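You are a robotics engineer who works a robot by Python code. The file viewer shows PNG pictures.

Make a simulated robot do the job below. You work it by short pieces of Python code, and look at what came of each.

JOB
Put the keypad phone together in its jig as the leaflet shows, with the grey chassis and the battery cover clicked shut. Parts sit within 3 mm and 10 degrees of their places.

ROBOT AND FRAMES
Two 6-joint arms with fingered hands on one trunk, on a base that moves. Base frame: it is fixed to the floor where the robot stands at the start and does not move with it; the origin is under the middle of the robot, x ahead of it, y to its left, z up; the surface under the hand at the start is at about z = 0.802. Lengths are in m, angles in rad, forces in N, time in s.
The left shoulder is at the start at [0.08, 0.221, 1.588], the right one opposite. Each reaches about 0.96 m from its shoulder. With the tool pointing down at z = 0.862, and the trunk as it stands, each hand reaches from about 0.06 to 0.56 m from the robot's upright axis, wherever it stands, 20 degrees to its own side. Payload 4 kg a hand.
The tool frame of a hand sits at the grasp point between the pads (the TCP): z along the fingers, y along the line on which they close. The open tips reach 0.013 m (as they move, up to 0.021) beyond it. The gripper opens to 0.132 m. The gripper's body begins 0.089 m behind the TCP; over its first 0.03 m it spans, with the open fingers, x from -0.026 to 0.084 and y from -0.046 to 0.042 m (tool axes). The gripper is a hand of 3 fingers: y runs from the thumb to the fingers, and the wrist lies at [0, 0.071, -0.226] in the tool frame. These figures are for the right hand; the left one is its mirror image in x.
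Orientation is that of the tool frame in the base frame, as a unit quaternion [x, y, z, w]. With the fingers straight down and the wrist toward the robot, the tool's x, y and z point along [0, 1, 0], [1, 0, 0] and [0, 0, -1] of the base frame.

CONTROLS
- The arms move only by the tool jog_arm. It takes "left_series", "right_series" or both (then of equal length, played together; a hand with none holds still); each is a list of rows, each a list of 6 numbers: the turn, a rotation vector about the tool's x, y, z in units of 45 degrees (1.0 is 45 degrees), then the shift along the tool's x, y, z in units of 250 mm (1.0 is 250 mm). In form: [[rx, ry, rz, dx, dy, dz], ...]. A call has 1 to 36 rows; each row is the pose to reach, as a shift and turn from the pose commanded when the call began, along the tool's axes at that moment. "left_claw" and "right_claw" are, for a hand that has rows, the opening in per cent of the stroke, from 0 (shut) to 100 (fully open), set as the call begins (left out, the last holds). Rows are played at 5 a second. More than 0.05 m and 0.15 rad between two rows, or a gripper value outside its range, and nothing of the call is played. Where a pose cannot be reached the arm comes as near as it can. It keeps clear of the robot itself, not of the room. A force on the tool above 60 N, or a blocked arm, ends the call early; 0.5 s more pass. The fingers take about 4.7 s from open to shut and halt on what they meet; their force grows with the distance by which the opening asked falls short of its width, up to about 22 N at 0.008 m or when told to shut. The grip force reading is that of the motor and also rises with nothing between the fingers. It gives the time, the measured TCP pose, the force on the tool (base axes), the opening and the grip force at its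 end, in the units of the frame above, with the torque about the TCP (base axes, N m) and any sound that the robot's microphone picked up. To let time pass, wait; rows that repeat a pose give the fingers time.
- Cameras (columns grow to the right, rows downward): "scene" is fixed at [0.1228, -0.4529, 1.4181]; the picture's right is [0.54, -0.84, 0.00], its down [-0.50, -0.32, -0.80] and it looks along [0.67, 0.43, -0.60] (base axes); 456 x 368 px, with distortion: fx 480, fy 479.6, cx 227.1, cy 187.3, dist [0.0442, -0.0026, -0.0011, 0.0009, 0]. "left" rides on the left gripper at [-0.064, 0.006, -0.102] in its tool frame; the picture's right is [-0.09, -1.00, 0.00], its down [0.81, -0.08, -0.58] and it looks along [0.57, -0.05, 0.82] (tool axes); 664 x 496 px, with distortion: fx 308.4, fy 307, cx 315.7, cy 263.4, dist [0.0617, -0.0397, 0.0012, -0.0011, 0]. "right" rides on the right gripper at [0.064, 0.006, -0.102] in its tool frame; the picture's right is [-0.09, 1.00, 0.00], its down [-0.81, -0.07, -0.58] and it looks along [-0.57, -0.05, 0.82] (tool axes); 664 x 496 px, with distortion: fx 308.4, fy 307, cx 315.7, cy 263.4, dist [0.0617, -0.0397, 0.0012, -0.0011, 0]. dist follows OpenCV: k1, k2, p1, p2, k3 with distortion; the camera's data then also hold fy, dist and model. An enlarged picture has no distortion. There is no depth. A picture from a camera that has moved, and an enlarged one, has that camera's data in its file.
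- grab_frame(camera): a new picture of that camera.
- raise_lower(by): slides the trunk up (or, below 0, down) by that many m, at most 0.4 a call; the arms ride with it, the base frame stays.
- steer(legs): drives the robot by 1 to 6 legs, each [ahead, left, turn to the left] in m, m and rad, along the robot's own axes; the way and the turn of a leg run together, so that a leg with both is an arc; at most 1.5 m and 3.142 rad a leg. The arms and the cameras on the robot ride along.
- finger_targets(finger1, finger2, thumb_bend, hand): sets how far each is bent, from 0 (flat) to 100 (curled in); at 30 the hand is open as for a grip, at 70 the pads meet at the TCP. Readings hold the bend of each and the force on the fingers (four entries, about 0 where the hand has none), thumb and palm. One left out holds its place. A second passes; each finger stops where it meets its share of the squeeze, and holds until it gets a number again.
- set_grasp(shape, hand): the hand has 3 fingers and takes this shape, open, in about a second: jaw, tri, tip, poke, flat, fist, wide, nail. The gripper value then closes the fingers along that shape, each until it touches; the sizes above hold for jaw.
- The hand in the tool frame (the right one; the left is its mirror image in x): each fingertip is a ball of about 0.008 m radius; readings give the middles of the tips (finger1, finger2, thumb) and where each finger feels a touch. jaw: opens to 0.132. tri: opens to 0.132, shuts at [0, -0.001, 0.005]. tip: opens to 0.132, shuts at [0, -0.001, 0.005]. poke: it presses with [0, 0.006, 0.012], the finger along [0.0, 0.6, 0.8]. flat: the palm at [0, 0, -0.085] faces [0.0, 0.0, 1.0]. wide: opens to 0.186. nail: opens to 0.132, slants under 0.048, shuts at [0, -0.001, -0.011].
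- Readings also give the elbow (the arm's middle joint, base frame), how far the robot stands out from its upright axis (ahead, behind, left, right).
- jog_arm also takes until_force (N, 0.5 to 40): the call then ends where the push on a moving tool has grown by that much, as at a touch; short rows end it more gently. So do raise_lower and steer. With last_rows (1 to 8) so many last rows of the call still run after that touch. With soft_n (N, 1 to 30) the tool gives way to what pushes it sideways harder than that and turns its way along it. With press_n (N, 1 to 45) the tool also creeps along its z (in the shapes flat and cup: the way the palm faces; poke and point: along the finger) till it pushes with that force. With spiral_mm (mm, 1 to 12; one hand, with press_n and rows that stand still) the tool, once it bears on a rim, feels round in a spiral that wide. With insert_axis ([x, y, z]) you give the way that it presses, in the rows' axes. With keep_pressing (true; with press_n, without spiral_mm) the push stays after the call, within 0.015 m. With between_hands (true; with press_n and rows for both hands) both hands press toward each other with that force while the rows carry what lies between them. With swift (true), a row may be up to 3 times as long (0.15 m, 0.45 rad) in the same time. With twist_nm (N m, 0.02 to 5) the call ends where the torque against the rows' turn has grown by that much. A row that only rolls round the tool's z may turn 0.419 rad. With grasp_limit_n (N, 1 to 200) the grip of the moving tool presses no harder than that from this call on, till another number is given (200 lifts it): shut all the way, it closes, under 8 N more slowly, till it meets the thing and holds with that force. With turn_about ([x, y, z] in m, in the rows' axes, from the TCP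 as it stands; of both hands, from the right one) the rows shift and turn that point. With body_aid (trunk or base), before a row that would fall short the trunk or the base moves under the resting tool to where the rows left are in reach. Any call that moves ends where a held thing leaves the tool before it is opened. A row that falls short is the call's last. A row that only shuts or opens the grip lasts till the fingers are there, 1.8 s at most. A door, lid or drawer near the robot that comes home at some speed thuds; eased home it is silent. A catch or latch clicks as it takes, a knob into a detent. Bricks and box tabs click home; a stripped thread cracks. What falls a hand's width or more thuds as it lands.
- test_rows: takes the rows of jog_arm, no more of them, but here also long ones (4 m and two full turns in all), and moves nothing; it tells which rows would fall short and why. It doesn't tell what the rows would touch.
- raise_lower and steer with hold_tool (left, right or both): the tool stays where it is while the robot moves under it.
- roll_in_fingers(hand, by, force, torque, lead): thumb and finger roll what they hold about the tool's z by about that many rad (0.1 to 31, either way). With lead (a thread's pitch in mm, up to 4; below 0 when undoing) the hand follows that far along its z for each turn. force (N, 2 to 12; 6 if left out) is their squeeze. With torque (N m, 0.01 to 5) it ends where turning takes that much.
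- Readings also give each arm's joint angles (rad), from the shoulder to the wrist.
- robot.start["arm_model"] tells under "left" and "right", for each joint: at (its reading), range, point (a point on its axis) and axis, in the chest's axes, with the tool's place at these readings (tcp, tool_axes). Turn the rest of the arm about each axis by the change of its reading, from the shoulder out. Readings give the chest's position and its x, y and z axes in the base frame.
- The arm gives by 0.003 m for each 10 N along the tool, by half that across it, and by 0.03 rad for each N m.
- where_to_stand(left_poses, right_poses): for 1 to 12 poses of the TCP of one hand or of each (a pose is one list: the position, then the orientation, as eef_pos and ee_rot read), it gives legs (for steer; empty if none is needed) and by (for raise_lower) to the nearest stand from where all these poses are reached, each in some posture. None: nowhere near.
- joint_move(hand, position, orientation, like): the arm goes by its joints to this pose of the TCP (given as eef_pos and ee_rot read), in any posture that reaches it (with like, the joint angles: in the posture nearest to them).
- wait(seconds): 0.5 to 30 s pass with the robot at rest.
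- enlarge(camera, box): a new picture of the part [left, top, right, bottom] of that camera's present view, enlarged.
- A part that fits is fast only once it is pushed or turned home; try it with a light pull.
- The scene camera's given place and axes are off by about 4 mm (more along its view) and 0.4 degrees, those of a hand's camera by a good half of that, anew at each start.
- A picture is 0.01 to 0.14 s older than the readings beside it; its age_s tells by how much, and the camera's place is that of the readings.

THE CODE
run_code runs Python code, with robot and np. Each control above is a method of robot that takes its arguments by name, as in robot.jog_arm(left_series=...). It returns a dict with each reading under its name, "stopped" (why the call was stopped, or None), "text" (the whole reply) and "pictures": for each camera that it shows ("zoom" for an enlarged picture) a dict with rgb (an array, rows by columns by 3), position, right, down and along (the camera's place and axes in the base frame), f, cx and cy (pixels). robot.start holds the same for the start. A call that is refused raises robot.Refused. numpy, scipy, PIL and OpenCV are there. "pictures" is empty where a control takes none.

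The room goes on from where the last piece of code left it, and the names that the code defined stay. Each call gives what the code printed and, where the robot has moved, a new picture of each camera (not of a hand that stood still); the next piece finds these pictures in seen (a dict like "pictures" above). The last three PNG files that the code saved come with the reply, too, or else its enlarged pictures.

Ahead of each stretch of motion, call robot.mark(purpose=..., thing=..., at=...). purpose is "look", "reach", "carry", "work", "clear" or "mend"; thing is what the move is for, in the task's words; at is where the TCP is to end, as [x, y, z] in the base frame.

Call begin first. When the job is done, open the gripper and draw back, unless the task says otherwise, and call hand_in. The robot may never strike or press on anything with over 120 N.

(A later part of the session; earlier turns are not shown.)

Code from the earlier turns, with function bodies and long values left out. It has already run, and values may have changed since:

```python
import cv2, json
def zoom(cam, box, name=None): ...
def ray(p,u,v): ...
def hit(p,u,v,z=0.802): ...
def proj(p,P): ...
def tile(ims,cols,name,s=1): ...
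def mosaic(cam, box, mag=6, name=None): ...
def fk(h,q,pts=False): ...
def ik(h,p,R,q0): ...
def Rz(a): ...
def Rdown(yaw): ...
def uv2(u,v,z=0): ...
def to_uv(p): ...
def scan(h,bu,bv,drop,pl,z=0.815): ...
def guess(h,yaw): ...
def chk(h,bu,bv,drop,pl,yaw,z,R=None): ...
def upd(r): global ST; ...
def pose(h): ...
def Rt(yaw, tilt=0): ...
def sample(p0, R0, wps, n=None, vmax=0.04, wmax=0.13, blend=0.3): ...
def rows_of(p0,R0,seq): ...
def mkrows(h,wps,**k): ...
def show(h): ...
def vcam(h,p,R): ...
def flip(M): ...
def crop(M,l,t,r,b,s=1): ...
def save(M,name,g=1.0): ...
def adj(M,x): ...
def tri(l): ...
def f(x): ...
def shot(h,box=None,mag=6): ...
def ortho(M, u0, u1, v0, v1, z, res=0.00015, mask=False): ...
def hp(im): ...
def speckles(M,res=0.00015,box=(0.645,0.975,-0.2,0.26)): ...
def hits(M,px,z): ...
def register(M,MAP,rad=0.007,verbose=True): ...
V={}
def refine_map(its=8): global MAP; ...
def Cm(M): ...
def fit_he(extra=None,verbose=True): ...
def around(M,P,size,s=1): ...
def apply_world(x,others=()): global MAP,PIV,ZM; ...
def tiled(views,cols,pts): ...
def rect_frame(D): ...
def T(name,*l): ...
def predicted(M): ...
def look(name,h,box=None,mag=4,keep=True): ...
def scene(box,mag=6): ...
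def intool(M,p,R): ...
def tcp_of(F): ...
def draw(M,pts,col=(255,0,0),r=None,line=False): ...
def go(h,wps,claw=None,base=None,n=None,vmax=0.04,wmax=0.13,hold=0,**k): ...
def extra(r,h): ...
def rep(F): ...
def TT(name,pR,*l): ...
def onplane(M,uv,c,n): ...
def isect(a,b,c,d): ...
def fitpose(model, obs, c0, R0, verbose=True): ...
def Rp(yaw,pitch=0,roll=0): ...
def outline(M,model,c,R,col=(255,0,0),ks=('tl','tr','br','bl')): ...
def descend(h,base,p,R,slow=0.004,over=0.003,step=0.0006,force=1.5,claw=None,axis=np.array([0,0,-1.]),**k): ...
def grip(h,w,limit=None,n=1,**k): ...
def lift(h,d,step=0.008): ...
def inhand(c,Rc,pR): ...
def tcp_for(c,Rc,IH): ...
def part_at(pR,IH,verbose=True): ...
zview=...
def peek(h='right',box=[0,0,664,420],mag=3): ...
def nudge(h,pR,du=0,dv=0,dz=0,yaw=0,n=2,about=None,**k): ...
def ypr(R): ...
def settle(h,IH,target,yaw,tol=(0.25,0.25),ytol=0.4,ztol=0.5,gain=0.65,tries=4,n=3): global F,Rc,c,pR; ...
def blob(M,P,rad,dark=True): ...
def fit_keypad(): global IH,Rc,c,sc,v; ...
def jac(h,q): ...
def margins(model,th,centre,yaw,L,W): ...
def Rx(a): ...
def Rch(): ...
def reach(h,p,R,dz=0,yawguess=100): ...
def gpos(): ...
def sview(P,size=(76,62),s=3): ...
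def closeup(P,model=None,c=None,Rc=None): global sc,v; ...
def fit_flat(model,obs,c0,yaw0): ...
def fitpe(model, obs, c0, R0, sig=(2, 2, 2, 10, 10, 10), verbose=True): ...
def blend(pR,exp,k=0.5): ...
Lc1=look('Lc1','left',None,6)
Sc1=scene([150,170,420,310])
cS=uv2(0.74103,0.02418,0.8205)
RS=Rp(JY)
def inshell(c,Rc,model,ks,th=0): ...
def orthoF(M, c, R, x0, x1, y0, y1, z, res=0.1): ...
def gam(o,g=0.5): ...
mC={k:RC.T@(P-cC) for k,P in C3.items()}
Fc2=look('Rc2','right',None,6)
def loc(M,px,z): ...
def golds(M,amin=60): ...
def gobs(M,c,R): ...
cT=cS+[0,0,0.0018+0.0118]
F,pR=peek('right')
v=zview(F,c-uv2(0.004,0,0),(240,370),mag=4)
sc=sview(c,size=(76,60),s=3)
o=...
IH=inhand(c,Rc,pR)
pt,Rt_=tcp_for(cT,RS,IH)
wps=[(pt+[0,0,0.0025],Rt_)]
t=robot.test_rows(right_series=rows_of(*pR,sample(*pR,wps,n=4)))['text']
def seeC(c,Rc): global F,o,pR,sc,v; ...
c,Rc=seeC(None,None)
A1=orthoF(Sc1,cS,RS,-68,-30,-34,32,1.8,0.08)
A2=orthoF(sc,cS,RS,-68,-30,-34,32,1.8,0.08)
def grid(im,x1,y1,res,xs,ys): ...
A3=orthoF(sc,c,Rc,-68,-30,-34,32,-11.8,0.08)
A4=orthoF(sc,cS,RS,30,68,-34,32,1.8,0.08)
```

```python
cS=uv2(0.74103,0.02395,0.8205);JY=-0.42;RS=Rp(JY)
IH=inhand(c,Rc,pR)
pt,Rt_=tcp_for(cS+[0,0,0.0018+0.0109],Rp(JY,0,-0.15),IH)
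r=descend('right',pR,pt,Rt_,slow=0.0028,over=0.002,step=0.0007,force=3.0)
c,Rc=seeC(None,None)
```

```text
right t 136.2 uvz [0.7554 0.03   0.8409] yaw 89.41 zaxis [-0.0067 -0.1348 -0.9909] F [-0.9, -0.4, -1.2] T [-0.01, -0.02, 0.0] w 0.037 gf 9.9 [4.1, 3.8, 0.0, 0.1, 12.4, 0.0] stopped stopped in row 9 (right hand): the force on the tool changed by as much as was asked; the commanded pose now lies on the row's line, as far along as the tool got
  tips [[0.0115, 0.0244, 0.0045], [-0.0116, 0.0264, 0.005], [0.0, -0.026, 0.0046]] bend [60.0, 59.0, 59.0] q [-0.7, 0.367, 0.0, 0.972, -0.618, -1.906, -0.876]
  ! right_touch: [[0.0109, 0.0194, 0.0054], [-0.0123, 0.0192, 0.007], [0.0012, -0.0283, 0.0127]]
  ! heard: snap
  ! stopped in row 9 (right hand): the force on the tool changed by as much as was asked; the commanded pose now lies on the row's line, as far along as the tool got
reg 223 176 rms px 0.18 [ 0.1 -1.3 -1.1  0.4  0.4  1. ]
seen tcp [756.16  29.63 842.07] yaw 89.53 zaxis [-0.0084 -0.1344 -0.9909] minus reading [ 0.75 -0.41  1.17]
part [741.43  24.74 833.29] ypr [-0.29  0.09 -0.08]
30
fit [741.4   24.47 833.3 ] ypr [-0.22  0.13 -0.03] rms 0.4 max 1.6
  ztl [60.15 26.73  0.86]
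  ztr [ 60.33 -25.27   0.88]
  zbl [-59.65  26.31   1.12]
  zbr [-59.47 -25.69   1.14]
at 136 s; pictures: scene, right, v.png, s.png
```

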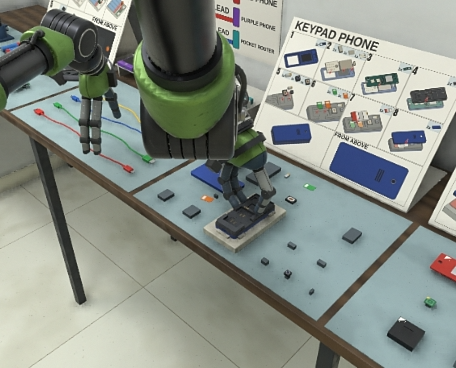

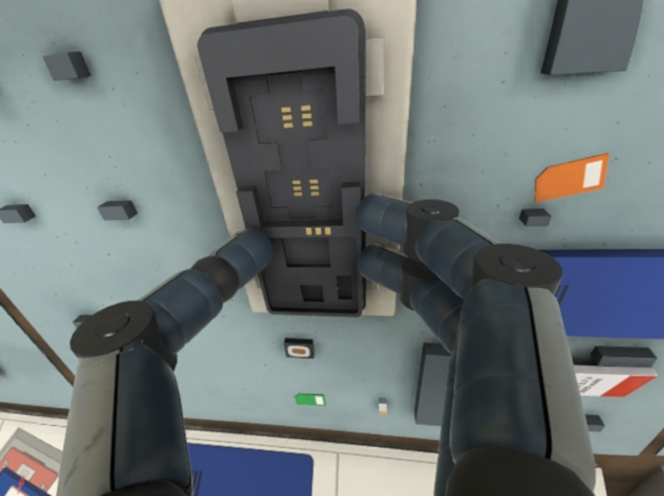

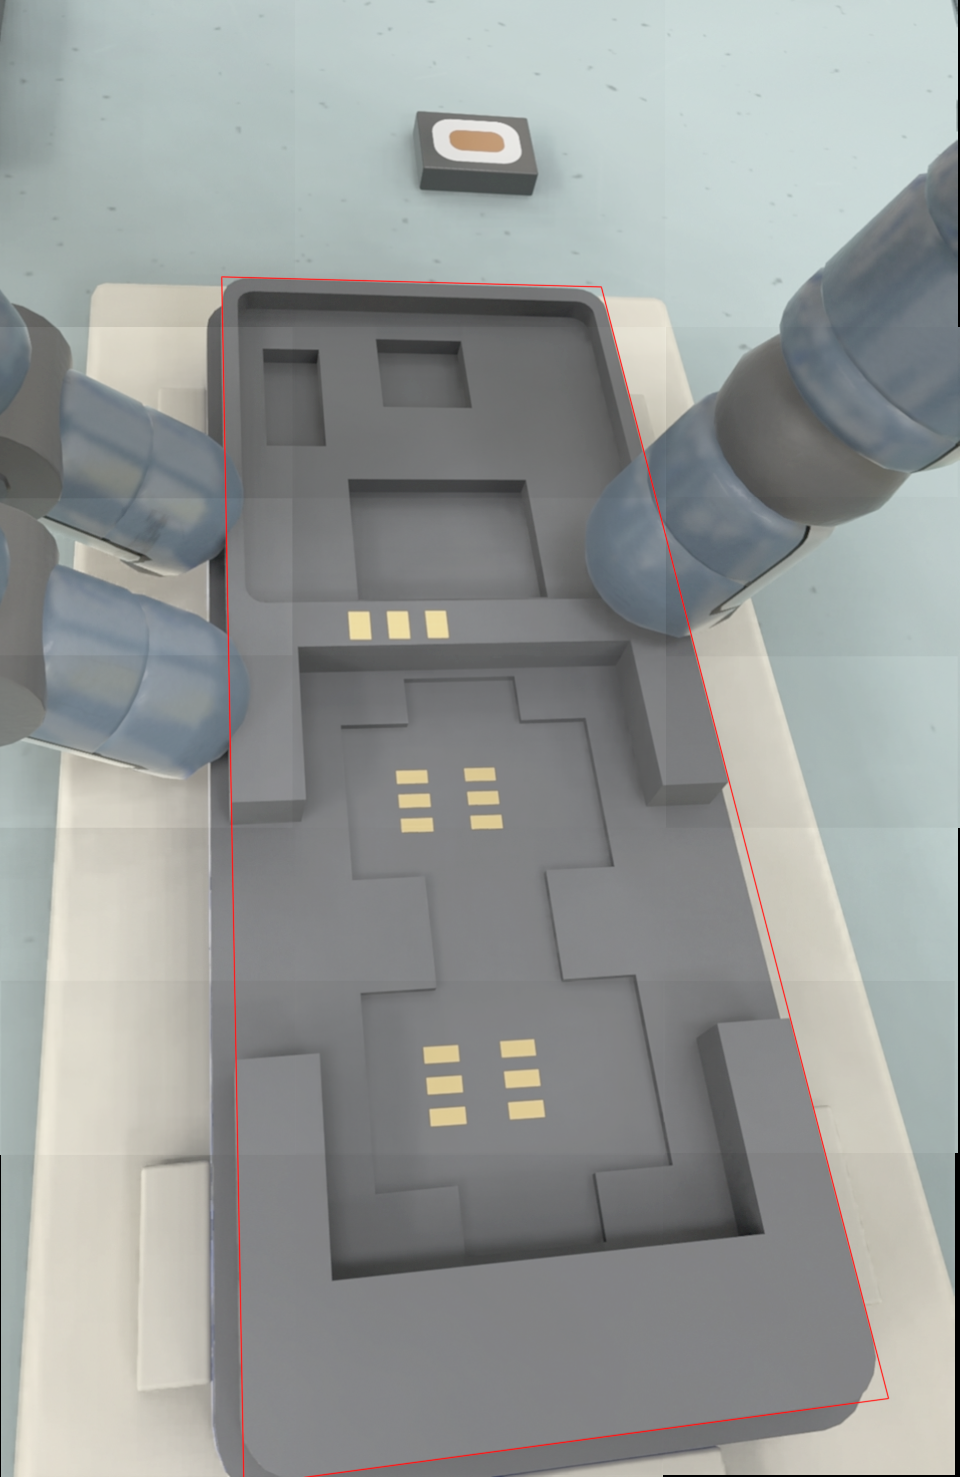

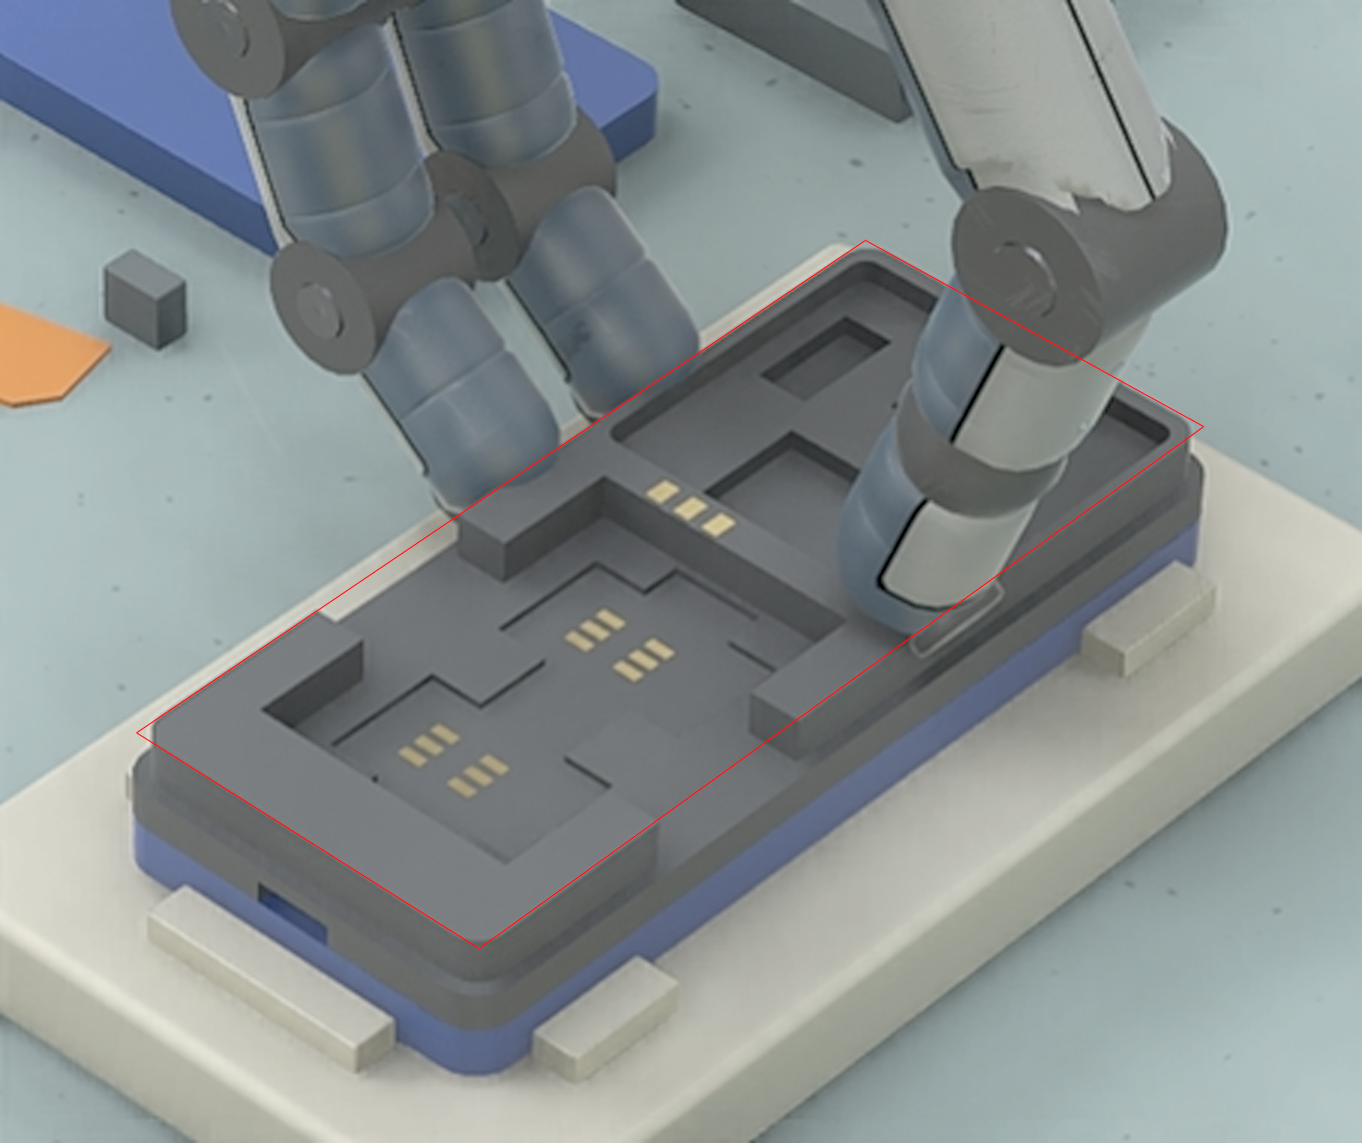

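```python
robot.mark(purpose='work',thing='grey chassis',at=[float(x) for x in pR[0]])
sc0=sc;c0_,R0_=c,Rc;pR0=pR
r=nudge('right',pR,-0.1,-0.2,-4.5,n=6,until_force=9.0)
c,Rc=seeC(c,Rc)
```

```text
right t 137.8 uvz [0.7552 0.0307 0.8406] yaw 89.41 zaxis [-0.0084 -0.1389 -0.9903] F [-1.9, -1.4, 9.1] T [-0.22, 0.05, -0.01] w 0.0371 gf 9.6 [3.9, 4.0, 0.0, 0.0, 16.1, 0.0] stopped None
  tips [[0.0115, 0.0244, 0.0045], [-0.0121, 0.0254, 0.0047], [0.0002, -0.0269, 0.004]] bend [60.0, 60.0, 59.0] q [-0.702, 0.374, 0.0, 0.955, -0.62, -1.902, -0.869]
  ! right_touch: [[0.0104, 0.0201, 0.0072], [-0.0119, 0.0199, 0.0066], [0.0006, -0.0276, 0.0129]]
reg 224 172 rms px 0.23 [-0.4 -0.4  0.2  0.6 -0.5  1.4]
seen tcp [755.9   29.62 841.28] yaw 89.44 zaxis [-0.0076 -0.1401 -0.9901] minus reading [ 0.7  -1.1   0.68]
30
fit [741.11  24.32 832.73] ypr [-0.3   0.01 -0.33] rms 0.5 max 1.7
  ztl [59.92 26.43  0.27]
  ztr [ 60.03 -25.57   0.57]
  zbl [-59.88  26.17   0.29]
  zbr [-59.77 -25.83   0.58]
at 138 s; pictures: scene, v.png, s.png
```

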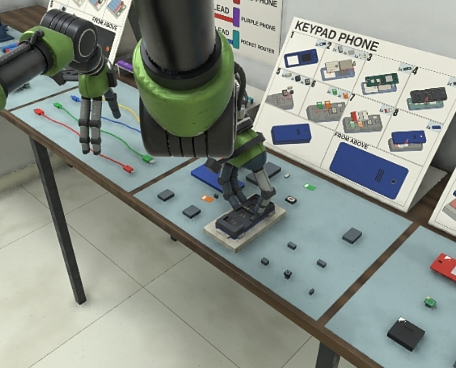

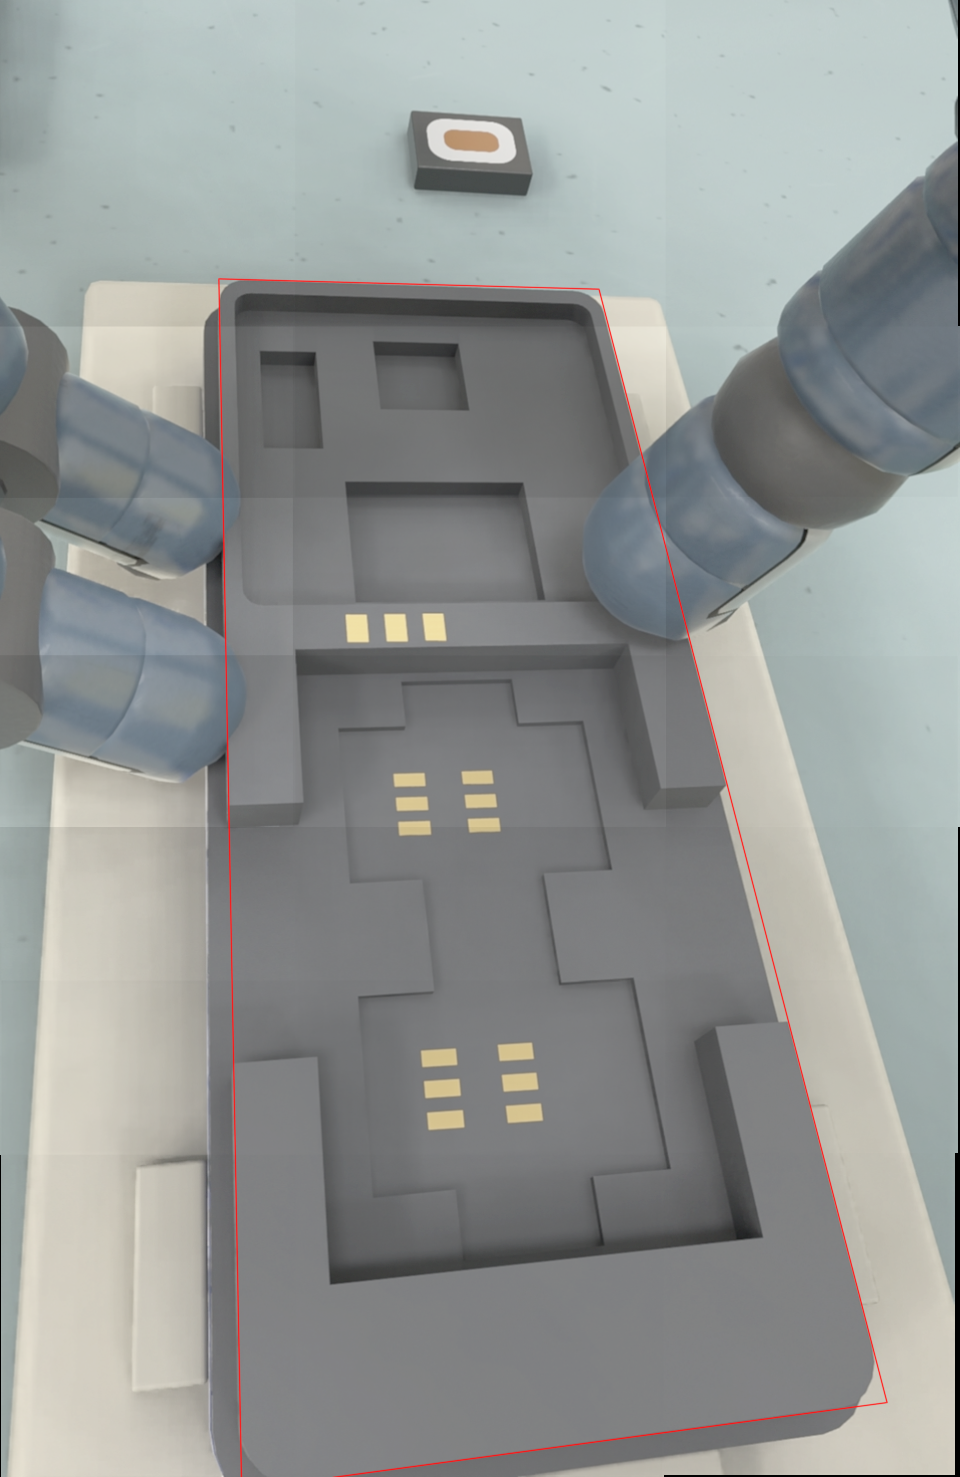

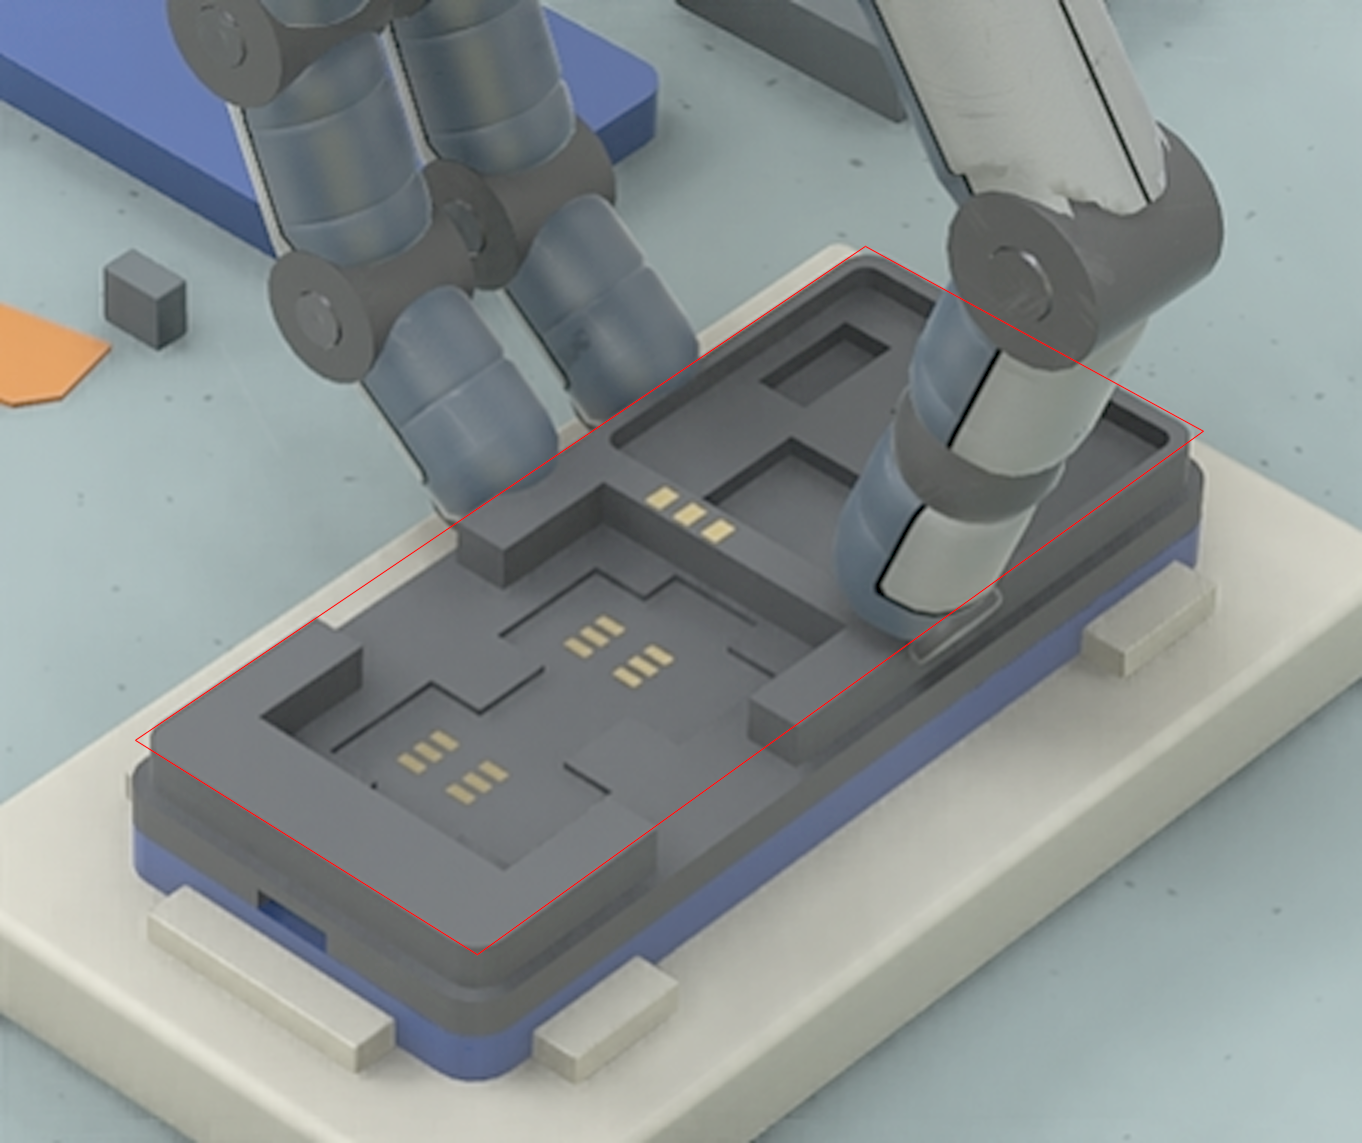

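```python
sc1=sc
r=nudge('right',pR,0,0,5.4,n=4,hold=2)
c,Rc=seeC(c,Rc)
Pq=cS+RS@np.array([-0.05,-0.02,0])
tile([gam(around(M,Pq,(420,330),2)['rgb'],0.6) for M in (sc0,sc1,sc)],2,'o.png')
```

```text
right t 139.1 uvz [0.7559 0.0285 0.8433] yaw 89.41 zaxis [-0.0087 -0.1349 -0.9908] F [0.6, 0.3, -1.8] T [0.01, -0.06, 0.03] w 0.0367 gf 10.2 [4.2, 4.1, 0.0, 0.0, 11.4, 0.0] stopped None
  tips [[0.0115, 0.0244, 0.0045], [-0.0125, 0.0255, 0.0047], [0.0002, -0.0262, 0.004]] bend [60.0, 60.0, 59.0] q [-0.7, 0.361, 0.0, 0.983, -0.62, -1.909, -0.878]
  ! left_mean force: [-0.02, -0.39, -0.1]
  ! right_mean force: [0.7, 0.15, -0.7]
  ! right_touch: [[0.011, 0.0202, 0.0061], [-0.0116, 0.0196, 0.0076], [0.001, -0.0281, 0.0134]]
reg 219 173 rms px 0.19 [-1.2 -1.5  0.3 -0.3  0.2  1.6]
seen tcp [755.48  29.1  843.14] yaw 89.53 zaxis [-0.0078 -0.1339 -0.991 ] minus reading [-0.42  0.59 -0.16]
30
fit [740.75  23.91 834.36] ypr [-0.25 -0.07  0.11] rms 0.4 max 1.6
  ztl [59.56 26.16  2.18]
  ztr [ 59.71 -25.84   2.08]
  zbl [-60.24  25.81   2.04]
  zbr [-60.09 -26.19   1.94]
at 139 s; pictures: scene, v.png, s.png, o.png
```

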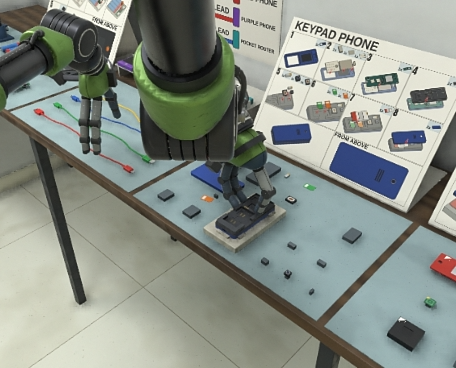

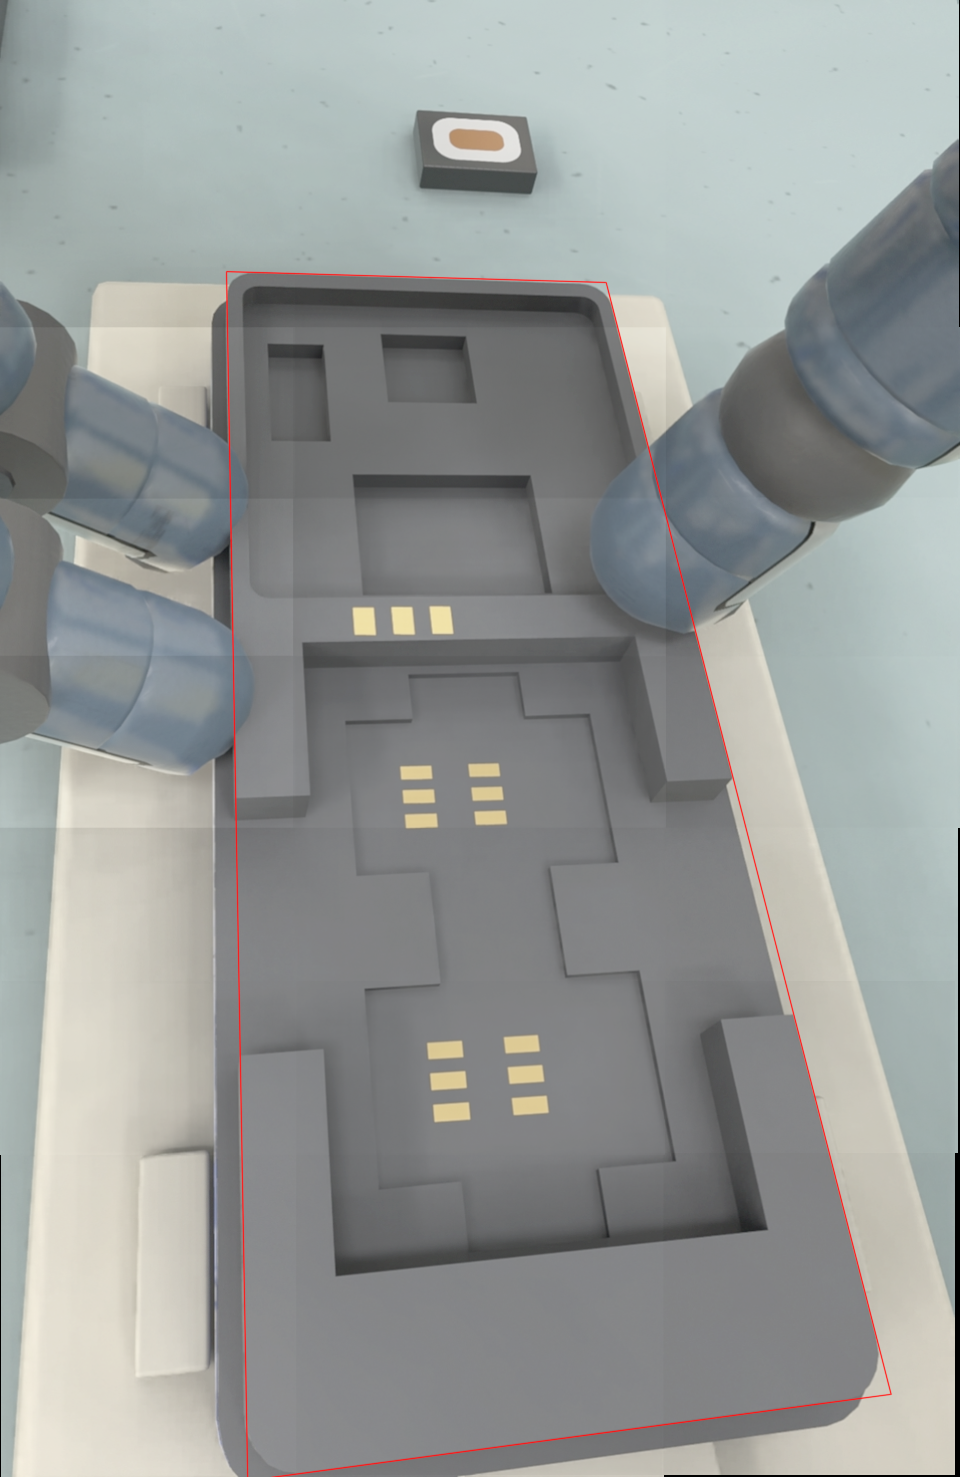

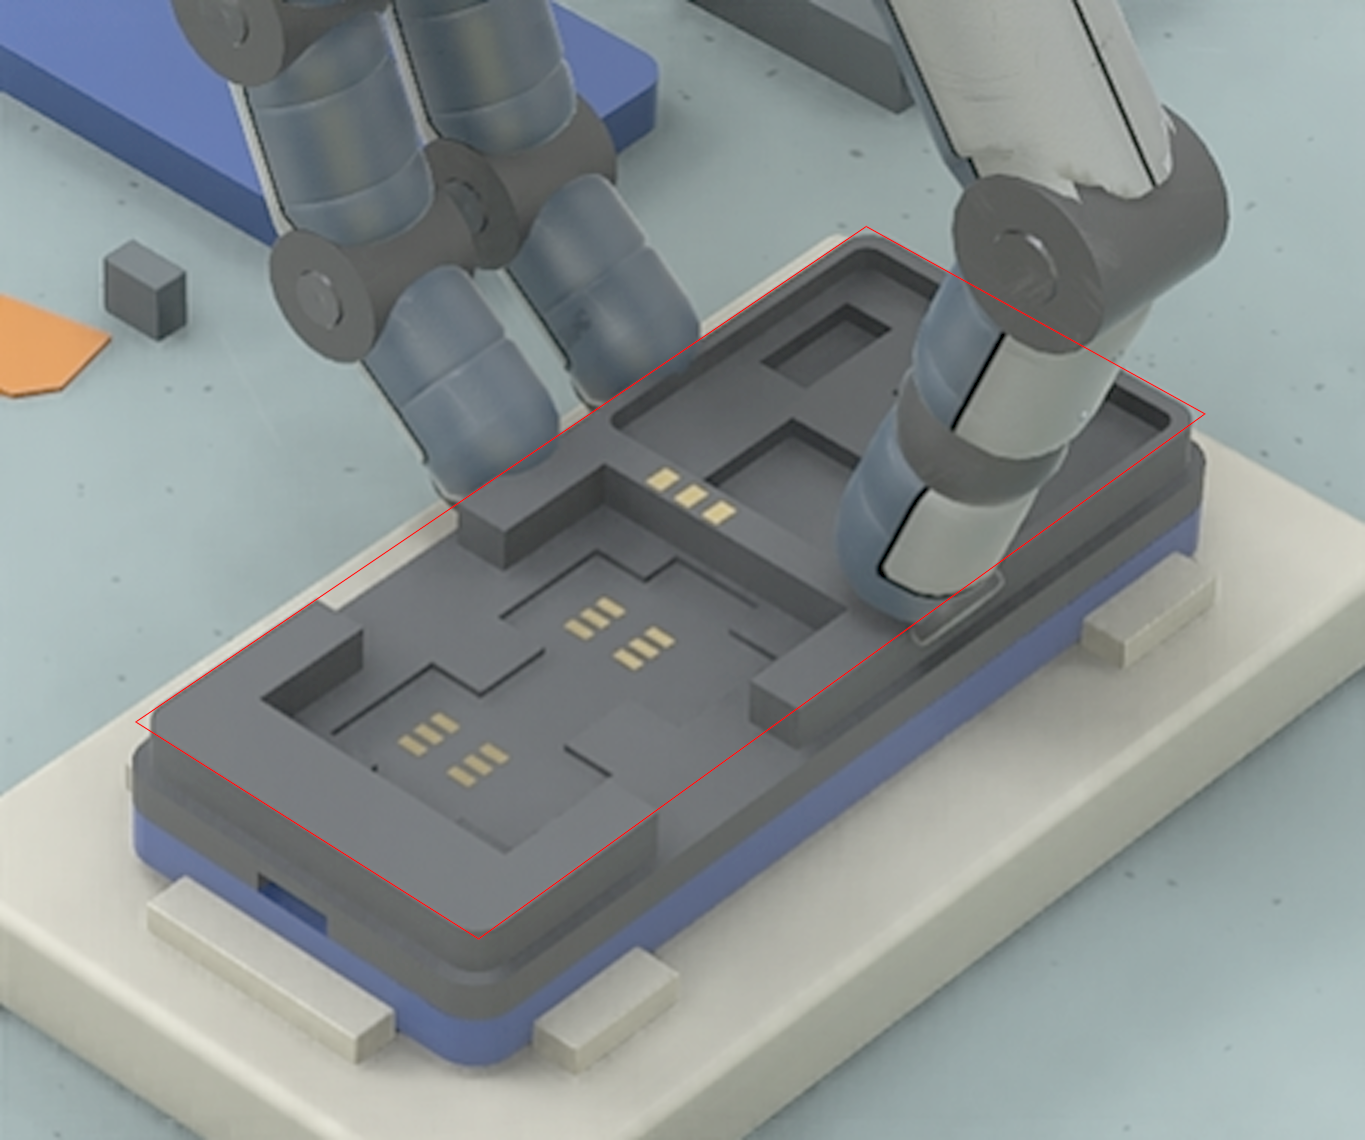

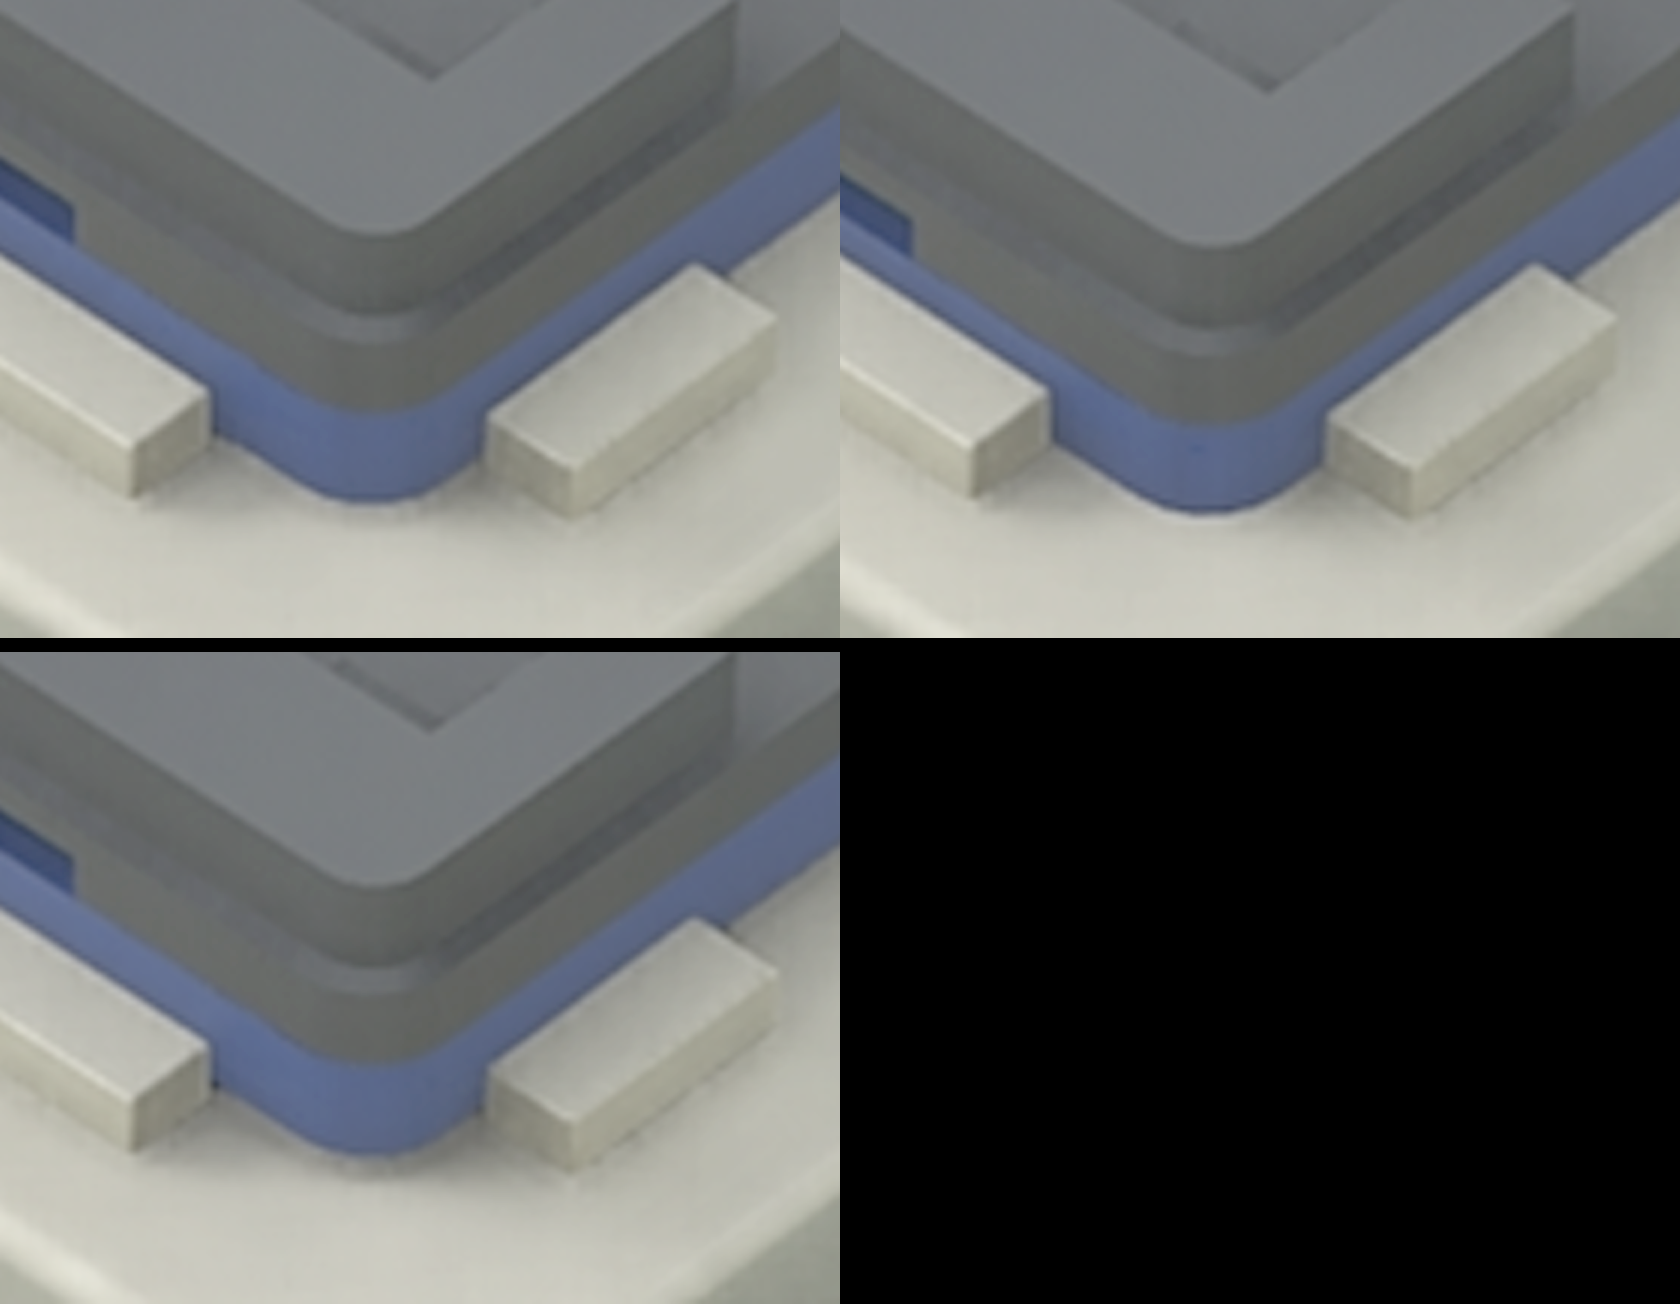

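```python
r=nudge('right',pR,0.3,0.2,-2.0,n=3)
robot.mark(purpose='clear',thing='grey chassis',at=[float(x) for x in pR[0]+[0,0,0.03]])
r=grip('right',0.058,n=2)
c,Rc=seeC(c-[0,0,0.0016],Rc)
Fc3=look('Rc3','right',None,6);Sc3=scene([150,150,420,310])
Pm=uv2(0.922,0.063,0.804)
vm=[around(Fc2,Pm,(200,150),4),around(Fc3,Pm,(200,150),4),around(Sc3,Pm,(80,60),10),around(Lc1,Pm,(133,100),6)]
tile([gam(x['rgb'],0.8) for x in vm],2,'m.png')
Pk=uv2(0.859,0.004,0.805)
vk=[around(Fc2,Pk,(266,200),3),around(Fc3,Pk,(266,200),3),around(Sc3,Pk,(100,75),8),around(Lc1,Pk,(133,100),6)]
tile([gam(x['rgb'],0.6) for x in vk],2,'k.png')
Pa=uv2(0.685,-0.119,0.813)
for k,M in V.items():
    q=proj(M,Pa)[0];d=(Pa-M['position'])@M['along']
    if 30<q[0]<M['rgb'].shape[1]-30 and 30<q[1]<M['rgb'].shape[0]-30: print(k,q.round(),'px/mm %.1f'%(M['f']/d/1000),(to_uv(M['position'])*1000).round())
```

```text
right t 139.8 uvz [0.7564 0.0303 0.8408] yaw 89.41 zaxis [-0.0087 -0.1349 -0.9908] F [0.2, -0.2, -0.8] T [0.01, -0.03, 0.0] w 0.0367 gf 10.0 [4.3, 3.9, 0.0, 0.1, 11.6, 0.0] stopped None
  tips [[0.0115, 0.0244, 0.0045], [-0.0126, 0.0247, 0.0049], [0.0002, -0.0262, 0.004]] bend [60.0, 60.0, 59.0] q [-0.7, 0.363, 0.0, 0.977, -0.618, -1.908, -0.876]
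  ! right_touch: [[0.0109, 0.02, 0.0057], [-0.0115, 0.0197, 0.0066], [0.0008, -0.0285, 0.0125]]
right t 141.0 uvz [0.7556 0.0295 0.8413] yaw 89.41 zaxis [-0.0087 -0.1349 -0.9908] F [0.3, 0.1, 0.0] T [0.02, -0.01, 0.01] w 0.0577 gf 0.0 [0.1, 0.0, 0.0, 0.1, 0.0, 0.0] stopped None
  tips [[0.0117, 0.0364, 0.0048], [-0.0124, 0.0361, 0.0052], [-0.0006, -0.0375, 0.0041]] bend [53.0, 53.0, 53.0] q [-0.7, 0.365, 0.0, 0.972, -0.618, -1.906, -0.874]
  ! left_mean force: [0.08, -0.16, 0.0]
  ! right_mean force: [0.19, 0.17, -0.25]
reg 235 179 rms px 0.19 [-1.9 -1.2 -1.2 -2.1  1.1  1.8]
seen tcp [755.88  29.47 841.92] yaw 89.51 zaxis [-0.008  -0.1339 -0.991 ] minus reading [ 0.25 -0.01  0.62]
30
fit [740.87  24.02 832.8 ] ypr [-0.2  -0.15 -0.45] rms 0.4 max 1.6
  ztl [59.67 26.21  0.45]
  ztr [ 59.87 -25.79   0.86]
  zbl [-60.13  25.74   0.15]
  zbr [-59.93 -26.26   0.55]
reg 261 196 rms px 0.49 [-2.  -1.3 -1.2 -2.   1.1  1.7]
R1 [2460. 1233.] px/mm 7.7 [ 570.  -83. 1074.]
S1 [822. 832.] px/mm 3.5 [ 201. -430. 1419.]
S0 [822. 832.] px/mm 3.5 [ 201. -430. 1419.]
R2 [2709. 1637.] px/mm 11.0 [ 618.  -82. 1016.]
R0 [1310.  581.] px/mm 5.6 [ 646. -134. 1088.]
R3 [952. 692.] px/mm 8.4 [ 605. -163.  896.]
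R4 [1162.  885.] px/mm 9.7 [ 643. -109.  915.]
R5 [909. 797.] px/mm 8.7 [ 647. -143.  928.]
R6 [885. 750.] px/mm 9.4 [ 646. -142.  916.]
R7 [886. 744.] px/mm 9.4 [ 646. -142.  915.]
R8 [888. 747.] px/mm 8.7 [ 655. -144.  927.]
R9 [821. 701.] px/mm 10.5 [ 655. -145.  905.]
R10 [820. 701.] px/mm 10.5 [ 655. -145.  905.]
R11 [881. 758.] px/mm 8.5 [ 655. -146.  930.]
Rv58 [1633. 1268.] px/mm 8.4 [719. -61. 954.]
Rc1 [3285. 3065.] px/mm 16.9 [719. -61. 954.]
Lc1 [3683.  300.] px/mm 4.5 [ 634.  418. 1003.]
Sc1 [823. 622.] px/mm 3.5 [ 201. -430. 1419.]
at 141 s; pictures: scene, right, s.png, m.png, k.png
```

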